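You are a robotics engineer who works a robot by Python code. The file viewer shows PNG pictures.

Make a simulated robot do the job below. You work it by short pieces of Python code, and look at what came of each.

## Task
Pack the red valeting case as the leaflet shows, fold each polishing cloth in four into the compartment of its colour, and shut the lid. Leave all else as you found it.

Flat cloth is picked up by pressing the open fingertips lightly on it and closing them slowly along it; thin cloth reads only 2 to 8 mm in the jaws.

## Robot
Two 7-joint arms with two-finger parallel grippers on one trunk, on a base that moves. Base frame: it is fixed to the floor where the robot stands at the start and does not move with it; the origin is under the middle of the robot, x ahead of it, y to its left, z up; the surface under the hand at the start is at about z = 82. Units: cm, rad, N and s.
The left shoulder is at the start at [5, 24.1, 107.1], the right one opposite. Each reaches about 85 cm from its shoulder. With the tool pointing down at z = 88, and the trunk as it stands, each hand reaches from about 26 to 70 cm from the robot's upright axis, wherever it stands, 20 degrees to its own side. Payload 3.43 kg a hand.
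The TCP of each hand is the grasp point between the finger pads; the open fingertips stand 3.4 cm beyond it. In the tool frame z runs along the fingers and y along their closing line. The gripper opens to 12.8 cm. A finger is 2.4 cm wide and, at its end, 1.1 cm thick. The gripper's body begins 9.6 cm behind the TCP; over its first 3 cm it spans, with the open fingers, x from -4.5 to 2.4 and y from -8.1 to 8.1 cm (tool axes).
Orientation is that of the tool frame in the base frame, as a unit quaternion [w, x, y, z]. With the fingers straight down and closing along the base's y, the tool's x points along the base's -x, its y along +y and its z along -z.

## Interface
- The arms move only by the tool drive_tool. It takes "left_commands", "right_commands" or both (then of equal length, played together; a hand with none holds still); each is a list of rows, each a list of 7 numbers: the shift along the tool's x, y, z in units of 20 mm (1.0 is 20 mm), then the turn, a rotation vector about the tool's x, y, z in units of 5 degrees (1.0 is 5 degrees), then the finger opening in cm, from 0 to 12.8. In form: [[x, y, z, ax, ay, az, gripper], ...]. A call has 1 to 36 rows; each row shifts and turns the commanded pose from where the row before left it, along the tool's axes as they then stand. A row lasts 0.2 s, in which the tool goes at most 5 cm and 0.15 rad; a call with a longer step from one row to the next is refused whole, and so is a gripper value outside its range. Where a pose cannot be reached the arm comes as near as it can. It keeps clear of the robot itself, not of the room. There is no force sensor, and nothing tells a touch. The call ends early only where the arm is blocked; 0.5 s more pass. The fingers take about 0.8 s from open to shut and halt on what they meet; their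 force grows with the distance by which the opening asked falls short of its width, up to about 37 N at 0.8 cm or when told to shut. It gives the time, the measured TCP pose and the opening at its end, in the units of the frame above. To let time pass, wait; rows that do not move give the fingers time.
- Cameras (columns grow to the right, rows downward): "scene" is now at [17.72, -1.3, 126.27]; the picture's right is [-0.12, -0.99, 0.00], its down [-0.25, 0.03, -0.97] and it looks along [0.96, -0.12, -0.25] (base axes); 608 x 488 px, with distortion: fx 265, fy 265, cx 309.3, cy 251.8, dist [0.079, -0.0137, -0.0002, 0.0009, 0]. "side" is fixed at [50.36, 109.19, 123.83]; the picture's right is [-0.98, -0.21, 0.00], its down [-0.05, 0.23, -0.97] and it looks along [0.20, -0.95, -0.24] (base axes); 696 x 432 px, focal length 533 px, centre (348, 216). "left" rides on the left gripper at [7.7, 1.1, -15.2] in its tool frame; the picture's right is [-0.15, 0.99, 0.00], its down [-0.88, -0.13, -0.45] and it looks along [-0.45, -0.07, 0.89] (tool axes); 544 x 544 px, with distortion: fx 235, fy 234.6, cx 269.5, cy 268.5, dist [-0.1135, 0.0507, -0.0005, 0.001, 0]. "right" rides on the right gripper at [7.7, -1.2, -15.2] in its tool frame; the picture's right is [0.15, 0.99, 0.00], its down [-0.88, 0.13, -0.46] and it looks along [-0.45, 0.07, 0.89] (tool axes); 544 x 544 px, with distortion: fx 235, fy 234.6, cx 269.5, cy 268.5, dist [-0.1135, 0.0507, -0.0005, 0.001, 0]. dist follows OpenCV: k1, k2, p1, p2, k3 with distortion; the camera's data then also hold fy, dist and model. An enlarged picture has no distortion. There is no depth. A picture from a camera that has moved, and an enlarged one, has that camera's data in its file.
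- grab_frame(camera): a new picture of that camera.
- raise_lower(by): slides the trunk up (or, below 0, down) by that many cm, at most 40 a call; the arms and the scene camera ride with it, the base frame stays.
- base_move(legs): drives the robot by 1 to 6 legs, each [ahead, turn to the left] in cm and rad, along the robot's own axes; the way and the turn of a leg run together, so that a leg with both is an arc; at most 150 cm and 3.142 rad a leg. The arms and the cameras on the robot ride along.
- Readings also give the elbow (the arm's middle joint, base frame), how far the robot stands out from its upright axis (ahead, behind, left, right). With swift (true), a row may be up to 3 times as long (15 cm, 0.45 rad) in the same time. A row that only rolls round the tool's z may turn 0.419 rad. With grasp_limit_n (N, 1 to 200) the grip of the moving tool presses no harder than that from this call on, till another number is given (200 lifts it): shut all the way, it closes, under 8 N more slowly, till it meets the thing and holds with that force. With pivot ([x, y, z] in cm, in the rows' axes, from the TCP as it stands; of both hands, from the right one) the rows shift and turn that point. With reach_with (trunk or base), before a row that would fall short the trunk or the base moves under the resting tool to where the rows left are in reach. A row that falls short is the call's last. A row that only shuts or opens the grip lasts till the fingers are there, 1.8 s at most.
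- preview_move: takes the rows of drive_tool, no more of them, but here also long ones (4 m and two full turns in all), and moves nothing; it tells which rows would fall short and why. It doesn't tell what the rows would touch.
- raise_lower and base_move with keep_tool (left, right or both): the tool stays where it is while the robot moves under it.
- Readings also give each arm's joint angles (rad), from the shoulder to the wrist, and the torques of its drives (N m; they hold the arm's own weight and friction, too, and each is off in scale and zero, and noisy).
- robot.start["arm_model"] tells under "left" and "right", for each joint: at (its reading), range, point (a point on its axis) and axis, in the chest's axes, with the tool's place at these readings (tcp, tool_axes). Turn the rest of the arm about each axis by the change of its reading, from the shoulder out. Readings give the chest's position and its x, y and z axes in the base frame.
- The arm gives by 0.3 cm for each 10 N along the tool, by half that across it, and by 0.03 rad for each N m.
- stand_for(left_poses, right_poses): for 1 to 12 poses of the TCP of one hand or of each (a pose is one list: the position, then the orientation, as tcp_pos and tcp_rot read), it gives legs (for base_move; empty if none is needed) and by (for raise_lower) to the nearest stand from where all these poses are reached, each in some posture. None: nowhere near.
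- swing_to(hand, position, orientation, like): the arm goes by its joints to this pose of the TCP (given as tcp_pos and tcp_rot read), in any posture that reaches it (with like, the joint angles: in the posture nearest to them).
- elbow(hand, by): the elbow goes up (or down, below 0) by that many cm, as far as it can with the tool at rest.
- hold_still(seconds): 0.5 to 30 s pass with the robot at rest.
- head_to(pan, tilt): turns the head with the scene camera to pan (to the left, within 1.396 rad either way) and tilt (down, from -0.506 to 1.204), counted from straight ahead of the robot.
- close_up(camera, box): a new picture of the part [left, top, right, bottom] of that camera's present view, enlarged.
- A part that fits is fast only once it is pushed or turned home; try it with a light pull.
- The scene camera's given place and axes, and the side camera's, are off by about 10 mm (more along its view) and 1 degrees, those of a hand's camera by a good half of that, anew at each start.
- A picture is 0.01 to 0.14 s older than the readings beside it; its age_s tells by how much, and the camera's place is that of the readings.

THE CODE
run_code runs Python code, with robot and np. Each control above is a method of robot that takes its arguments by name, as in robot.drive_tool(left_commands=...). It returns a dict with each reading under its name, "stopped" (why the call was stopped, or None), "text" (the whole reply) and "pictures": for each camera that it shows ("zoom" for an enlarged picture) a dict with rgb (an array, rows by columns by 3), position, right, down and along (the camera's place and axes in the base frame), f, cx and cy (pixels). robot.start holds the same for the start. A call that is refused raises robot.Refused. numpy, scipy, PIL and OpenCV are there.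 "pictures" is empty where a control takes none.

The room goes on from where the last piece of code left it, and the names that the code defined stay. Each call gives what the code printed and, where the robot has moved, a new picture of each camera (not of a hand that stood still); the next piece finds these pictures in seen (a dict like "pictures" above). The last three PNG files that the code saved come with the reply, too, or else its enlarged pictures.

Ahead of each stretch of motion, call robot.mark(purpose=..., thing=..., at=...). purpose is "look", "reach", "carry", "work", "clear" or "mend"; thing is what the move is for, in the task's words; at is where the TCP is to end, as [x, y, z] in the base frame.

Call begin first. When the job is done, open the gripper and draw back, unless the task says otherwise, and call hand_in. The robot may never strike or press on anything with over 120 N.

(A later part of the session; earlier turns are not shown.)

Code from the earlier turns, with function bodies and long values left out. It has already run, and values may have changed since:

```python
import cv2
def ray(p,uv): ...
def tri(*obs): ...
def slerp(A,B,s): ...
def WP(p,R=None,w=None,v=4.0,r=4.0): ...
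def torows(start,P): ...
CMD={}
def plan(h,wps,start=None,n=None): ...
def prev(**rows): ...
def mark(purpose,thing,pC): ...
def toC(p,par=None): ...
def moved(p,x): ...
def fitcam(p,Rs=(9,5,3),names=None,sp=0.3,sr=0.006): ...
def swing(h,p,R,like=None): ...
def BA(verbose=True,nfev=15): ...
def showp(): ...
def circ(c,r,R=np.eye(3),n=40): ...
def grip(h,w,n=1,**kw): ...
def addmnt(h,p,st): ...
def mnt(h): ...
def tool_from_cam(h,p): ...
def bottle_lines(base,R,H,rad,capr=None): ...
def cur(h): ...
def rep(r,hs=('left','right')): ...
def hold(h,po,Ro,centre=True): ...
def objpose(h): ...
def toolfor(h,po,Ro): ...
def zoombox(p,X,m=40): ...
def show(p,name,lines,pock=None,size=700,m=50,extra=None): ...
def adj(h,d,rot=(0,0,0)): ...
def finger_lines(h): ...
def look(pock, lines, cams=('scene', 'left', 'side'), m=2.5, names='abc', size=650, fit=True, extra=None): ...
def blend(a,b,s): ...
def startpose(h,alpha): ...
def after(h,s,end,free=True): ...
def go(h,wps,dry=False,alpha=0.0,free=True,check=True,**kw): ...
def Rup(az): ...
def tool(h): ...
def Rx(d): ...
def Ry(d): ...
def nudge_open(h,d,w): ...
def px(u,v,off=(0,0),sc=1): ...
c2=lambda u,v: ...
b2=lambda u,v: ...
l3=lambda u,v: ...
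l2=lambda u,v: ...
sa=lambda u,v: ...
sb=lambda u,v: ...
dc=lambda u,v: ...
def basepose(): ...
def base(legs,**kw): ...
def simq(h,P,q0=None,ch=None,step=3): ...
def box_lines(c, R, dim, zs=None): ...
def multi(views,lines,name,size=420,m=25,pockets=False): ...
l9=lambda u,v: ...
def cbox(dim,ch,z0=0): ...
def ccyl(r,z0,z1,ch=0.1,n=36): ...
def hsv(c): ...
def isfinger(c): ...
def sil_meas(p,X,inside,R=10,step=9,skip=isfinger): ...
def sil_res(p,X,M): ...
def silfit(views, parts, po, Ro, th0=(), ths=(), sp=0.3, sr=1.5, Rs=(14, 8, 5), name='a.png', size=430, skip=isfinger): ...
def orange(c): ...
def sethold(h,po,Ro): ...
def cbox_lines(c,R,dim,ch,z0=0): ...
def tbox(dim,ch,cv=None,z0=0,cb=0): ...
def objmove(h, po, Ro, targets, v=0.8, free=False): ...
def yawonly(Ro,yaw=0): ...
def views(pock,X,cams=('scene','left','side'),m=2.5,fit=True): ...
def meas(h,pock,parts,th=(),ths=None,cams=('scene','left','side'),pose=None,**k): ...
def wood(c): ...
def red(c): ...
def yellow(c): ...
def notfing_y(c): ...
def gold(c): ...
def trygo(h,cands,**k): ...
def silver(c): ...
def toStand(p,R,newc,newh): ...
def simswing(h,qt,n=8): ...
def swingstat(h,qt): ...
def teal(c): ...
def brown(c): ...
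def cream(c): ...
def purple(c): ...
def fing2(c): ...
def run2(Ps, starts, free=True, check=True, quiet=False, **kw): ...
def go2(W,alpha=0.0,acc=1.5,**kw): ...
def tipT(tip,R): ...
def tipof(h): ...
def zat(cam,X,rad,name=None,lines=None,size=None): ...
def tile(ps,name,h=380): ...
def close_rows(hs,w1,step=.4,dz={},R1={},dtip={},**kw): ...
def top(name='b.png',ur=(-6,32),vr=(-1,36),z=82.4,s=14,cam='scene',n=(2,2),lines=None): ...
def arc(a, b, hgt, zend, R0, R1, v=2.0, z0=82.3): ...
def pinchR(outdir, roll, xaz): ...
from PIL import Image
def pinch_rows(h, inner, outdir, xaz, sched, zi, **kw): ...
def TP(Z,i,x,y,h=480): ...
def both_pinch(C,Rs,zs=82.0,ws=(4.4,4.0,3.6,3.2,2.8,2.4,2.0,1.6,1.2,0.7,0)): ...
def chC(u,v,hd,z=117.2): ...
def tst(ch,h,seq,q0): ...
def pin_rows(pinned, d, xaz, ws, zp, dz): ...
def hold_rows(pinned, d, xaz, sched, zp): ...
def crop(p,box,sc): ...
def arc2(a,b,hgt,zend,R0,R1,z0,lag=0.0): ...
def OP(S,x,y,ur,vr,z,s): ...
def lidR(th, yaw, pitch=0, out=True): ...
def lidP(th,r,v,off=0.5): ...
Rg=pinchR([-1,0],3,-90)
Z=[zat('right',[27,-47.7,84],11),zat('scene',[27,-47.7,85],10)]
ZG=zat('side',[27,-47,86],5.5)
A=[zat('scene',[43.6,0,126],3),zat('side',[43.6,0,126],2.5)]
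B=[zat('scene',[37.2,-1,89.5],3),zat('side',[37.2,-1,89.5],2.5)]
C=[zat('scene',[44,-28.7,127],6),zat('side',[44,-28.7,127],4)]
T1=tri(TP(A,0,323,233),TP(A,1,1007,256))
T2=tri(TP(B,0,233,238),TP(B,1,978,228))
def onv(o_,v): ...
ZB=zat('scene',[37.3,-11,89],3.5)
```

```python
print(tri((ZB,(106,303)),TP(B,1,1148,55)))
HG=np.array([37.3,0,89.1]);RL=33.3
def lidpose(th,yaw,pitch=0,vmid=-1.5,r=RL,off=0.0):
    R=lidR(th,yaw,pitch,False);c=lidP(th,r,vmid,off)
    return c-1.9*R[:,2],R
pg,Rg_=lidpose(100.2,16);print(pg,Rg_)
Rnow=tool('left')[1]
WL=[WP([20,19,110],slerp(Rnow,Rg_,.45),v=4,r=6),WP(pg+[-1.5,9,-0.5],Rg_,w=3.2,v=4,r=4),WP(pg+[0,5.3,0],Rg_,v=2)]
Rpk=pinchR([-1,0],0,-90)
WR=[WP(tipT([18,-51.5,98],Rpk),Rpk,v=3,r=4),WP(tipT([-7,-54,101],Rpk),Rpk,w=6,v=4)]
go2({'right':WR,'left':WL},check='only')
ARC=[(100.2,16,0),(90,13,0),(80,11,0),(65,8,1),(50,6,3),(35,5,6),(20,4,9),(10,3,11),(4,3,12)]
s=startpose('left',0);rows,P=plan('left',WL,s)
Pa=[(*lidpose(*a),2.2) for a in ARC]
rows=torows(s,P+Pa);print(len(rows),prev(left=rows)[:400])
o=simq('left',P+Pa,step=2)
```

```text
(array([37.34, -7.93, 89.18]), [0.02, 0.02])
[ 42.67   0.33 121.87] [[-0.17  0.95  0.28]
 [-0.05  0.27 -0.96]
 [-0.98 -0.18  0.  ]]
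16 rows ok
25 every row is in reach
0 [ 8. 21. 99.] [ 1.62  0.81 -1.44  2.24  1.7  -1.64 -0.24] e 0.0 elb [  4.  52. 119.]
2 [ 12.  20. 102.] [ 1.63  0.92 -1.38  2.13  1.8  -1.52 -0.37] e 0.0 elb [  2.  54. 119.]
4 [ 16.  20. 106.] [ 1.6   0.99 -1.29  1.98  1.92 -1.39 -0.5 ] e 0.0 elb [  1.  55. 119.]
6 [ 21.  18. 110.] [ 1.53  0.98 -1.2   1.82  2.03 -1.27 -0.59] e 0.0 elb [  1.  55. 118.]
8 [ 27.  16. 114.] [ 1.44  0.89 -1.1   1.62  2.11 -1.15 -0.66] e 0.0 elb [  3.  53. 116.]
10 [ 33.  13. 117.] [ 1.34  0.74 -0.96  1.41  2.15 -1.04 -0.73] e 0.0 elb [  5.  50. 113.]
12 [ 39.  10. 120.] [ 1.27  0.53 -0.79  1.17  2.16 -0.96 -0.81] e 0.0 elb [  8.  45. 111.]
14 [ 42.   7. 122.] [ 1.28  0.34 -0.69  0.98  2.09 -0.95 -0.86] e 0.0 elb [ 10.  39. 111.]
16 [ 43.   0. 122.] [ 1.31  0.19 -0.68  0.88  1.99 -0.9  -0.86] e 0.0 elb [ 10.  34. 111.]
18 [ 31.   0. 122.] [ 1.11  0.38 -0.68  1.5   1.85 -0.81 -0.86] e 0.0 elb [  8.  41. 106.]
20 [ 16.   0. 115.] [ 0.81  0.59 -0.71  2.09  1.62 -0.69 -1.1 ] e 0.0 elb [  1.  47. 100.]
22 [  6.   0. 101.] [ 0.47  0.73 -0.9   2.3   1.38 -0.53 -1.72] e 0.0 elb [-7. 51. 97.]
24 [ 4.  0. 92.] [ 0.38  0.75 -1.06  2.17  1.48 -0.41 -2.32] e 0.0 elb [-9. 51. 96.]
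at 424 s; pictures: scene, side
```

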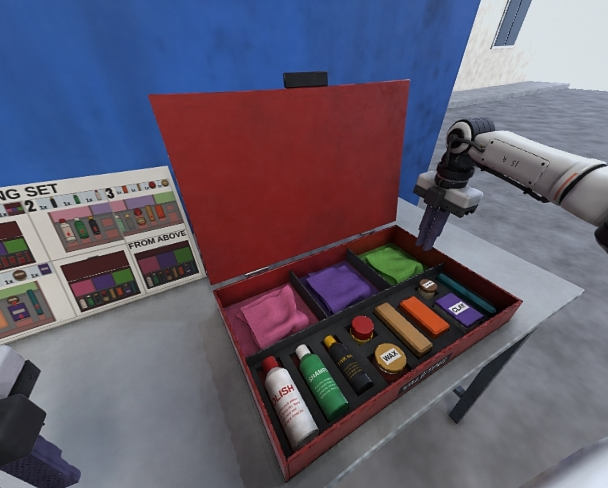

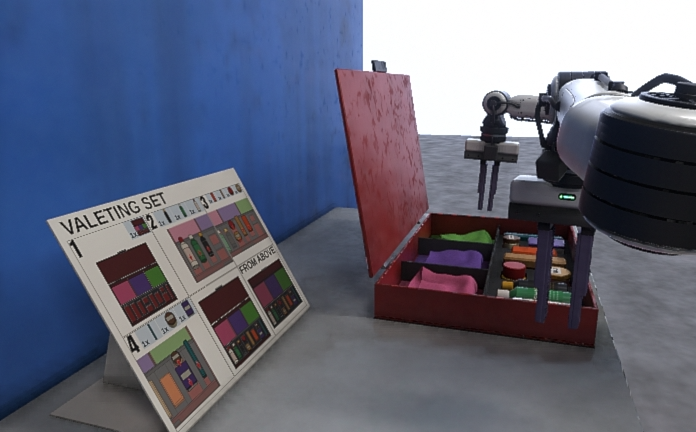

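```python
HG=np.array([37.33,0,89.15]);pg,Rg_=lidpose(100.15,16)
WL=[WP([20,19,110],slerp(Rnow,Rg_,.45),v=4,r=6),WP(pg+[-1.5,9,-0.5],Rg_,w=3.2,v=4,r=4),WP(pg+[0,5.3,0],Rg_,v=2)]
mark('reach','lid',pg)
go2({'right':WR,'left':WL})
t=tipof('left');print(t)
tile([zat('left',[43,1,122],6),zat('scene',[43,2,122],6)],'b.png',h=560)
```

```text
t 427.6 stopped: None | chest [-26.44   8.3  117.61] head -3.9
right [ -7.06 -53.84 104.59] z [-0.  0. -1.] x [ 0. -1. -0.] w 6.04 err [-0.06  0.16  0.19] [0.04 0.11 0.19] 
   q [ 1.47  1.94 -1.17  1.74 -1.48  1.87  1.32] elb [-34. -45. 119.] tq [ 1.  -0.6  5.7 -1.4 -0.1 -0.1 -0.1]
left [ 42.81   5.51 121.82] z [ 0.27 -0.96  0.  ] x [-0.17 -0.05 -0.98] w 3.21 err [ 0.14 -0.12 -0.11] [-0.15 -0.02 -0.08] 
   q [ 1.37  0.36 -0.89  0.91  2.3  -0.88 -0.95] elb [ 10.  39. 113.] tq [22.9  0.2  5.5  4.6  0.7  0.4  0.1]
[ 43.74   2.24 121.83]
at 428 s; pictures: scene, right, left, side, b.png
```

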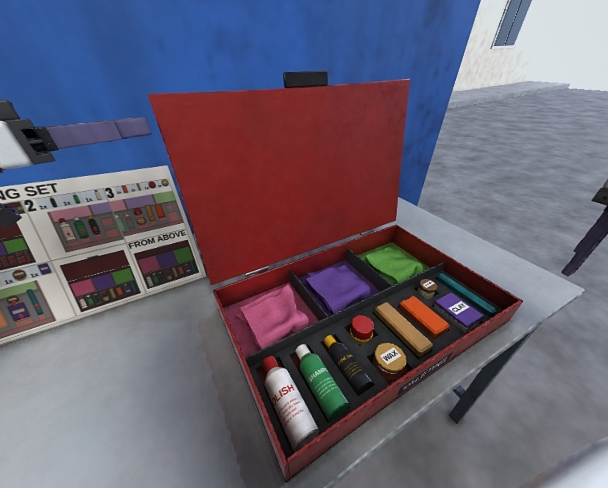

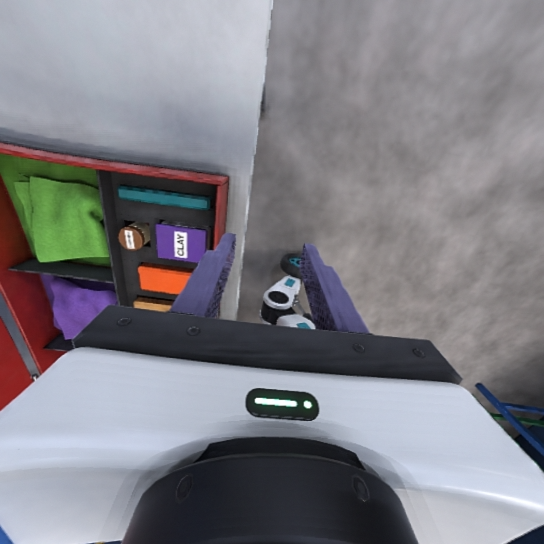

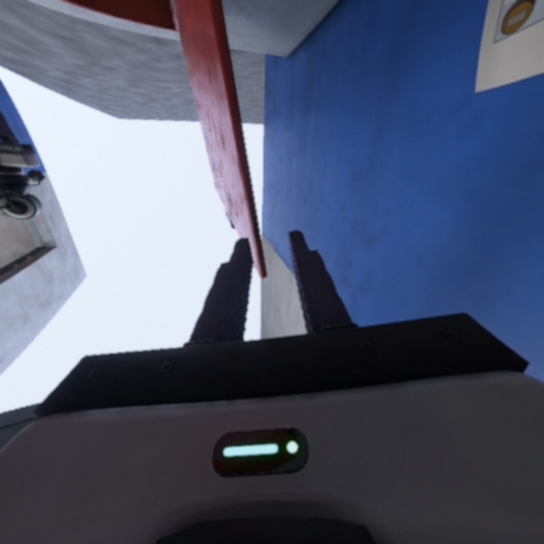

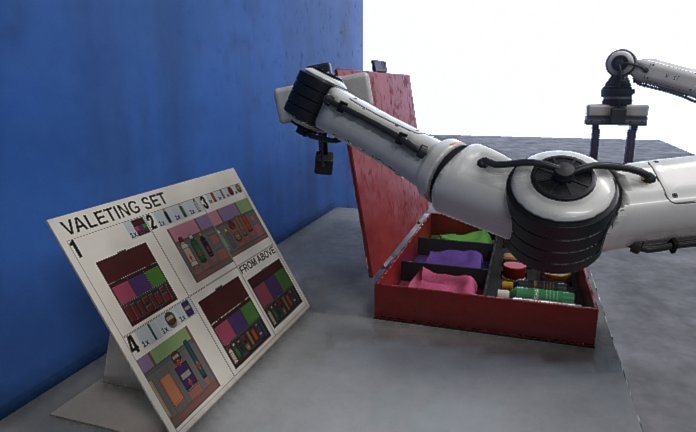

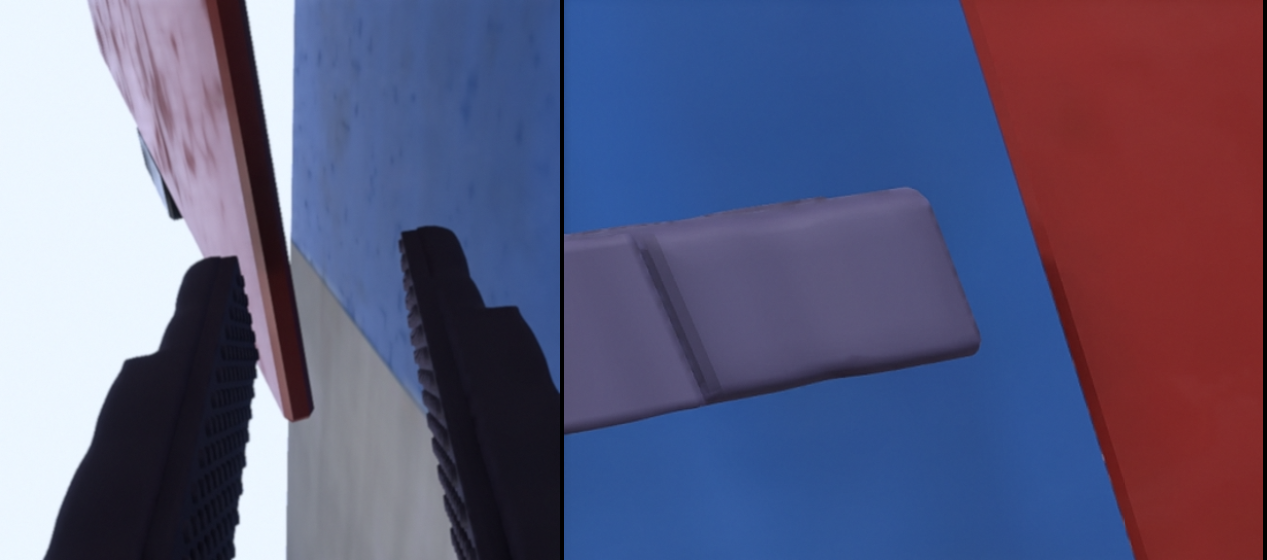

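```python
Z=[zat('left',[43,1,122],6)]
for xy in[(299,408),(263,200),(231,20)]:
    X=onv(TP(Z,0,*xy,h=560),0);d=X-HG;print(X,'angle',np.degrees(np.arctan2(d[2],-d[0])).round(2),'r',np.hypot(d[0],d[2]).round(1))
p=top('a.png',ur=(-2,39),vr=(-60,2),z=85,s=18,n=(3,3))
zz=zat('scene',[57,18,95],15);Image.fromarray(cv2.resize(zz['rgb'],None,fx=1.6,fy=1.6,interpolation=cv2.INTER_CUBIC)).save('b.png')
```

```text
[ 43.74   0.   125.73] angle 99.94 r 37.1
[ 42.82   0.   120.38] angle 99.97 r 31.7
[ 42.17   0.   116.65] angle 99.97 r 27.9
at 428 s; pictures: a.png, b.png
```

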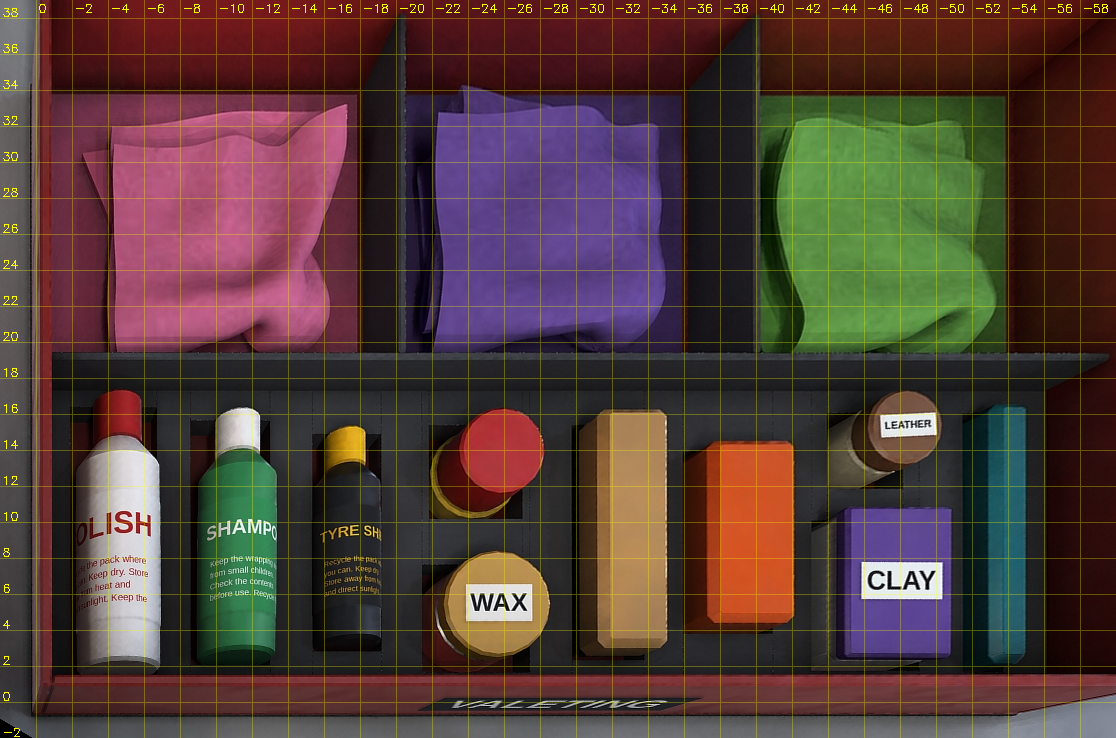

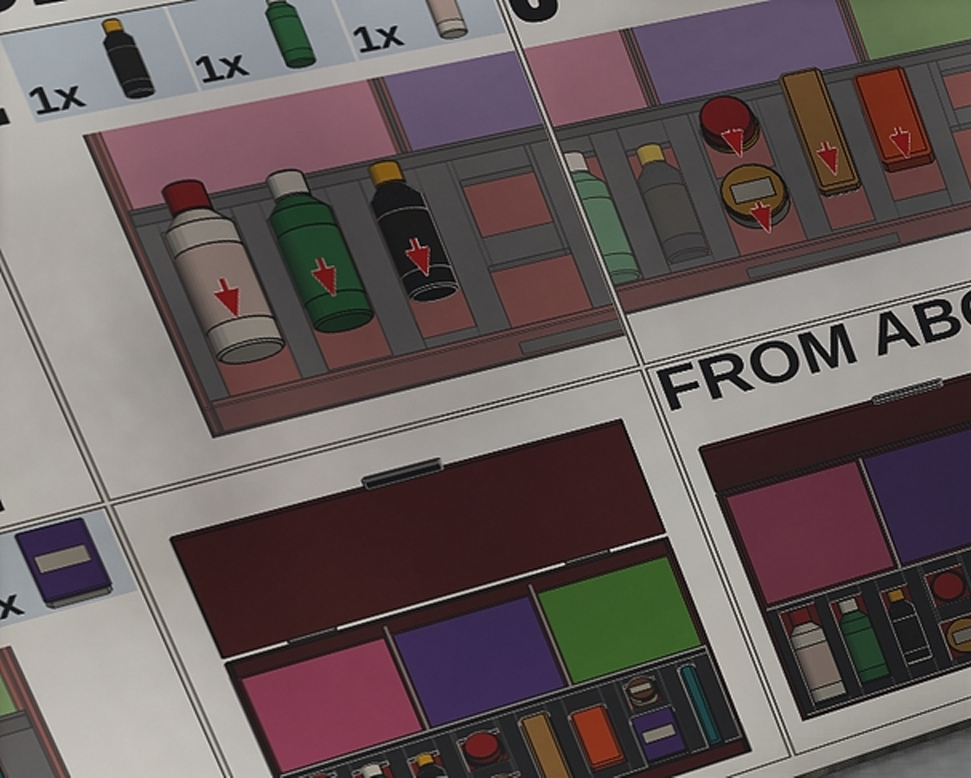

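```python
def ypo(th): return np.interp(th,[4,10,20,35,50,65,80,90,100],[3,3,4,5,6,8,11,13,16]),np.interp(th,[4,10,20,35,50,65,80,100],[12,11,9,6,3,1,0,0])
def lw(th,w=None,v=2.4,r=1.0,**k):
    p,R=lidpose(th,*ypo(th),**k);return WP(p,R,w=w,v=v,r=r)
mark('work','lid',lidpose(4,3,12)[0])
W=[lw(100.0,w=3.0,v=1.5,r=0.4),lw(97,w=2.4,v=0.9),lw(93,w=2.1,v=1.2),lw(88,v=1.5)]+[lw(th) for th in(82,75,68,61,54,47)]
go('left',W,free=False)
tile([zat('left',tipof('left'),6),zat('scene',tipof('left'),7)],'b.png',h=500)
```

```text
t 432.0 stopped: None | chest [-26.44   8.31 117.68] head -3.9
left [ 14.34   0.18 113.5 ] z [ 0.1  -0.99 -0.07] x [ 0.68  0.12 -0.73] w 2.09 err [-0.09 -0.21 -0.13] [ 0.31 -0.15 -0.06] 
   q [ 1.05  0.77 -1.06  2.14  1.76 -0.4  -1.18] elb [  2.  51. 107.] tq [16.1  0.8  8.1  1.7  0.2  1.3 -0. ]
at 432 s; pictures: scene, left, side, b.png
```

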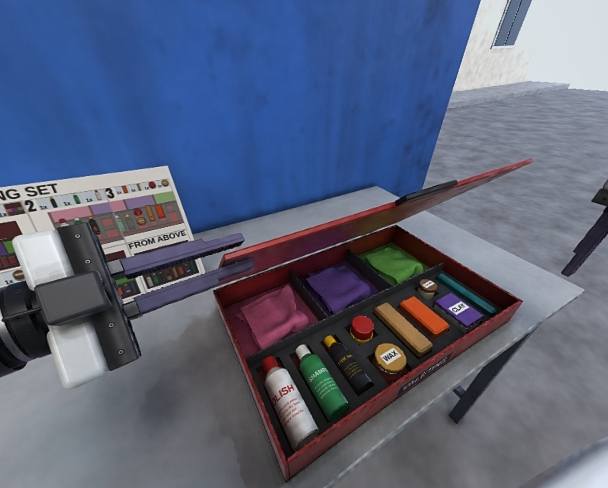

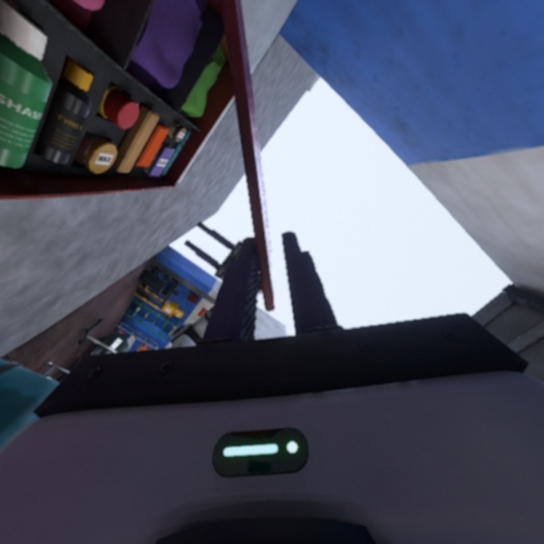

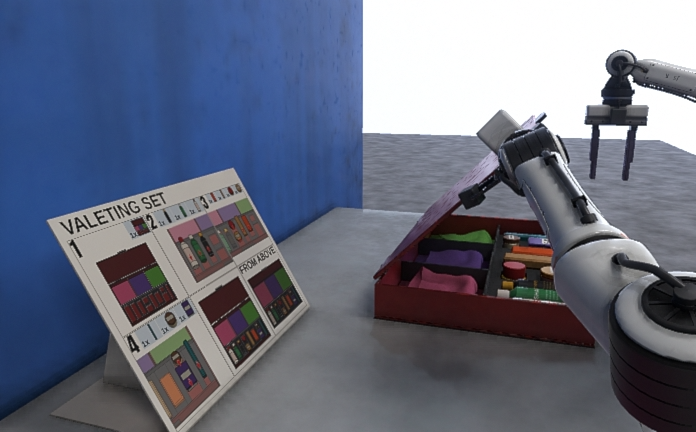

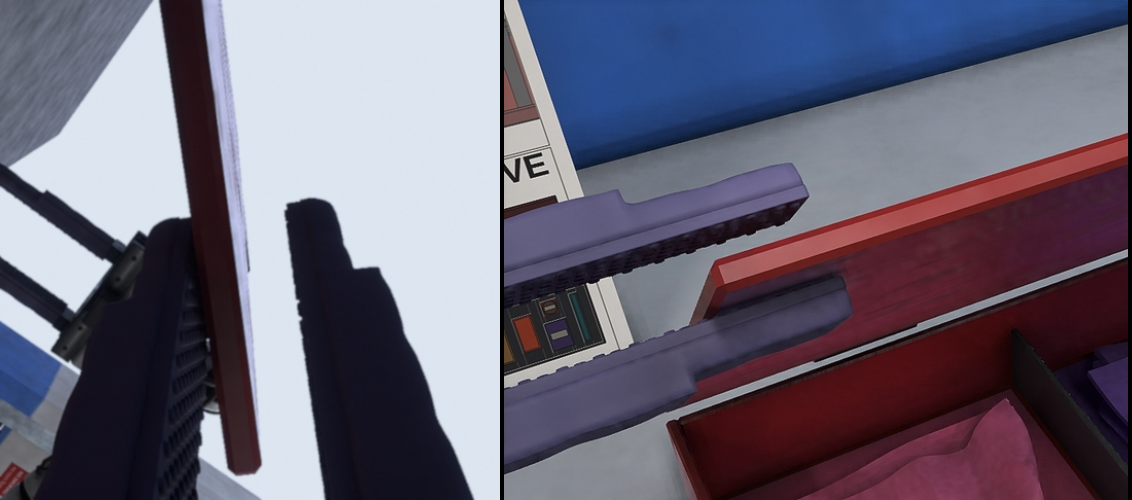

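```python
W=[lw(th,vmid=vm) for th,vm in((40,-1.4),(33,-1.3),(26,-1.1),(19,-0.9),(13,-0.7))]+[lw(8,vmid=-.5,v=1.3),lw(4.2,vmid=-0.45,v=0.7)]
go('left',W,free=False)
t=tipof('left');print(t)
tile([zat('left',t,5),zat('scene',t+[0,0,-1],5)],'b.png',h=560)
```

```text
t 435.1 stopped: None | chest [-26.43   8.29 117.63] head -3.9
left [ 3.97  1.4  91.94] z [ 0.05 -0.98 -0.21] x [ 1.    0.07 -0.07] w 2.12 err [-0.06 -0.01 -0.04] [ 0.11 -0.03  0.03] 
   q [ 0.69  0.87 -1.4   2.19  1.69 -0.18 -2.39] elb [ -4.  53. 101.] tq [11.3  0.3  6.4  7.1  0.2  0.9  0. ]
[ 4.14 -1.92 91.23]
at 435 s; pictures: scene, left, side, b.png
```

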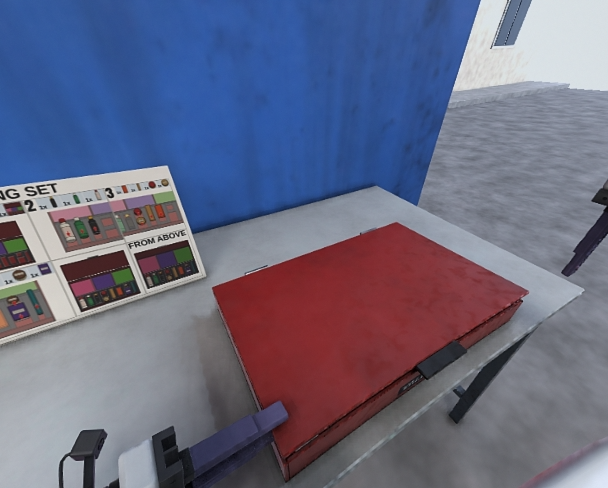

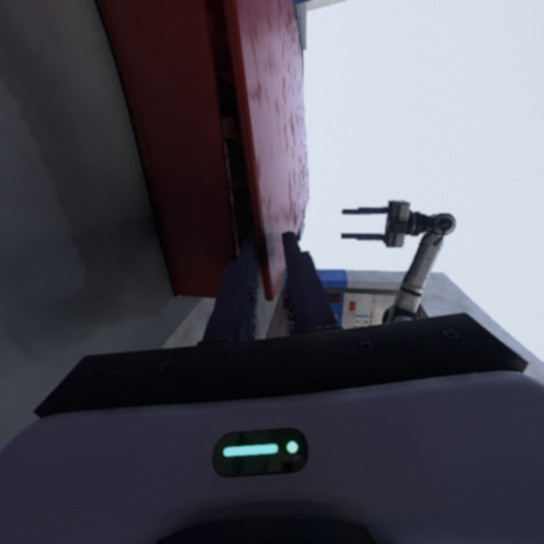

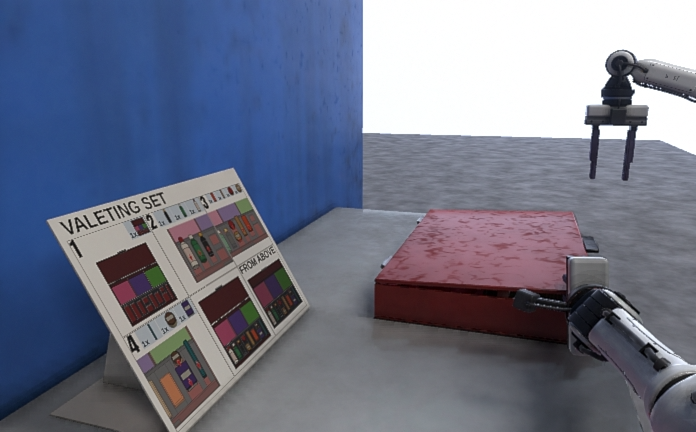

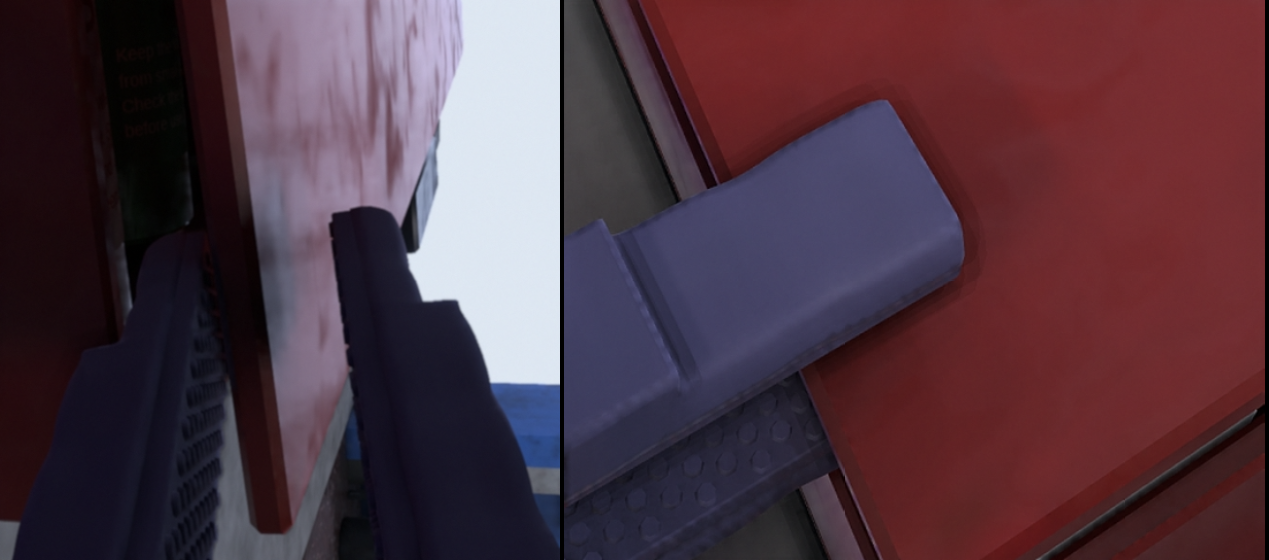

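```python
p0,R0=CMD['left'][0],CMD['left'][1]
mark('clear','lid',p0+[1,14,7])
Rz_=lidR(4,3,30,False)
W=[WP(p0+[0,0.5,-0.35],R0,v=0.4,r=.1),WP(p0+[0,1.3,-0.5],R0,v=0.35,r=.1),WP(p0+[0,2.1,-0.95],R0,v=0.35,r=.2),WP(p0+[0,5,-0.6],R0,v=1.5,r=1.5),WP(p0+[2,14,7],Rz_,w=6,v=3)]
go('left',W)
tile([zat('scene',[2,-1,88],5),zat('side',[4,0,88],4.5),zat('right',[0,-56,88],5)],'b.png',h=480)
zz=zat('side',[18,0,87],13);Image.fromarray(cv2.resize(zz['rgb'],None,fx=1.8,fy=1.8,interpolation=cv2.INTER_CUBIC)).save('a.png')
```

```text
t 438.2 stopped: None | chest [-26.43   8.29 117.68] head -3.9
left [ 5.96 15.29 99.02] z [ 0.05 -0.86 -0.5 ] x [ 0.99  0.09 -0.06] w 5.98 err [-0.07 -0.11  0.04] [ 0.19 -0.11  0.11] 
   q [ 0.84  1.34 -1.08  2.4   1.96 -0.63 -2.28] elb [-11.  61. 112.] tq [ 7.8  3.1  5.3  1.8  0.4  0.6 -0. ]
at 438 s; pictures: scene, left, side, b.png, a.png
```

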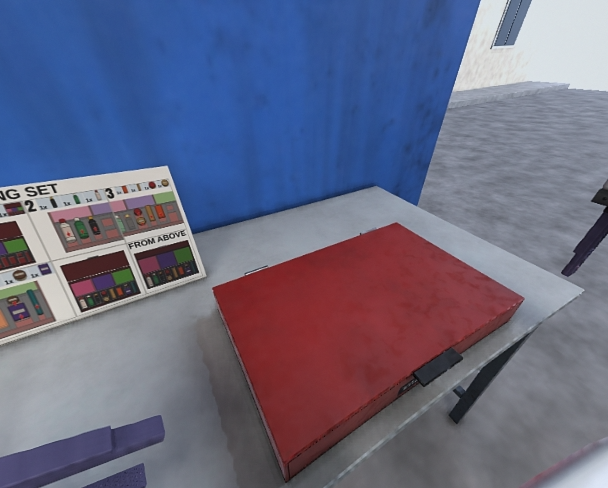

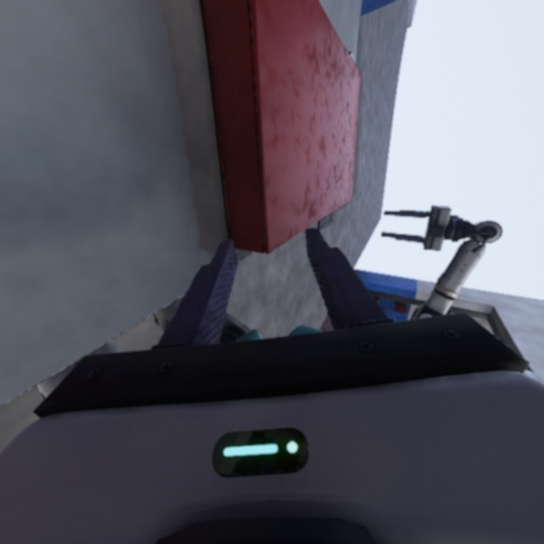

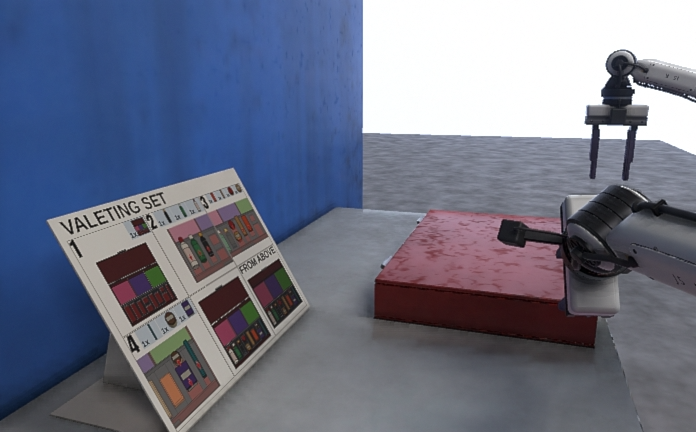

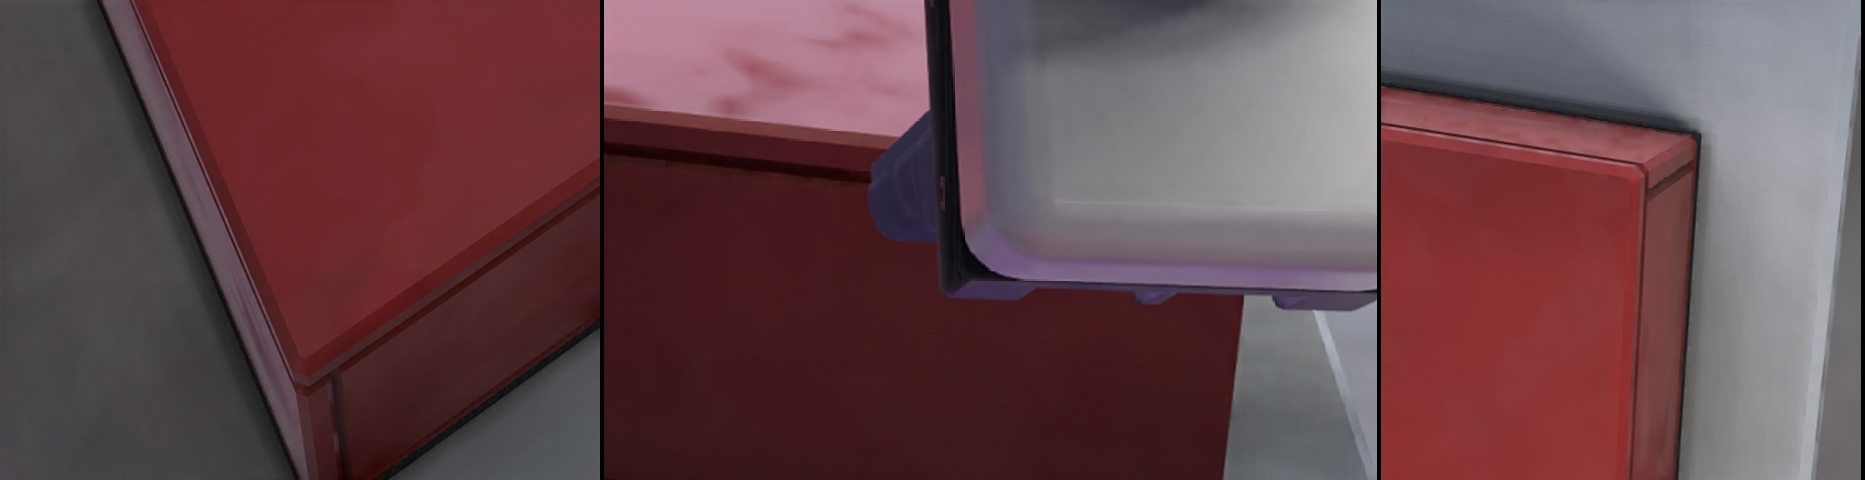

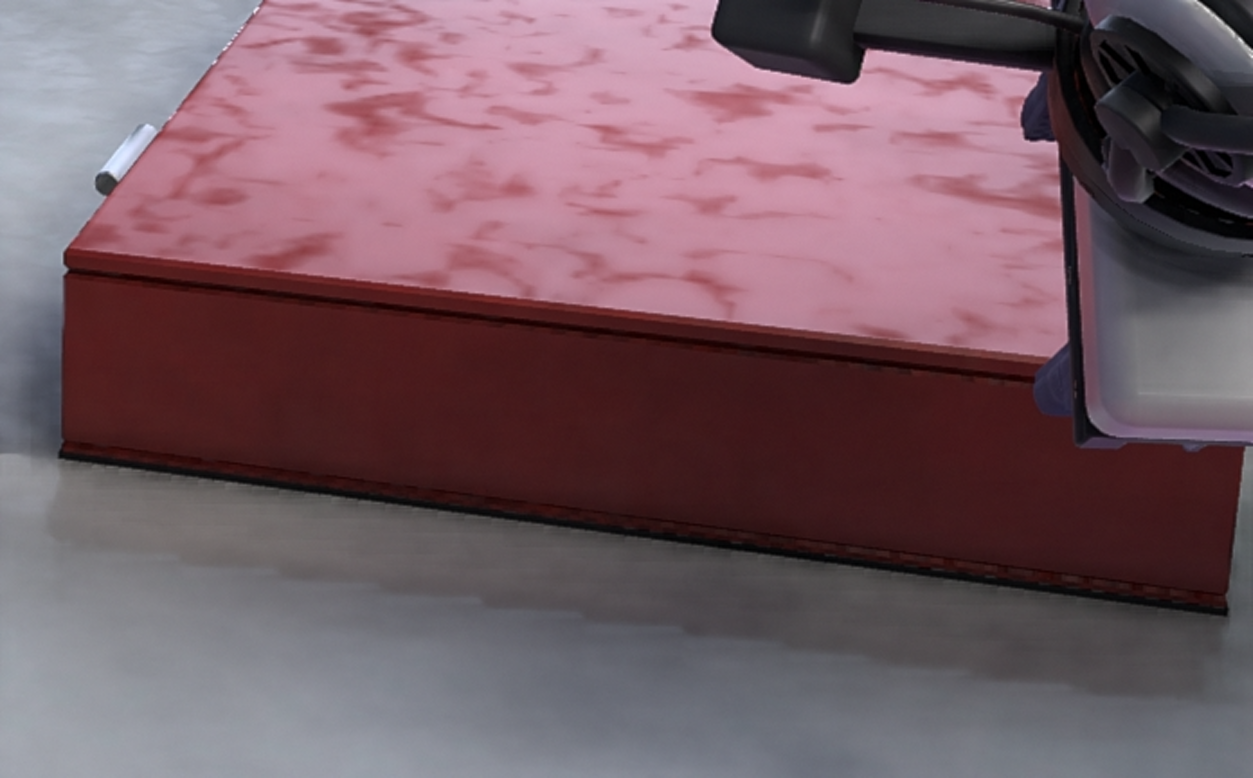

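Request:
hand_in()

```text
Handed in.
```

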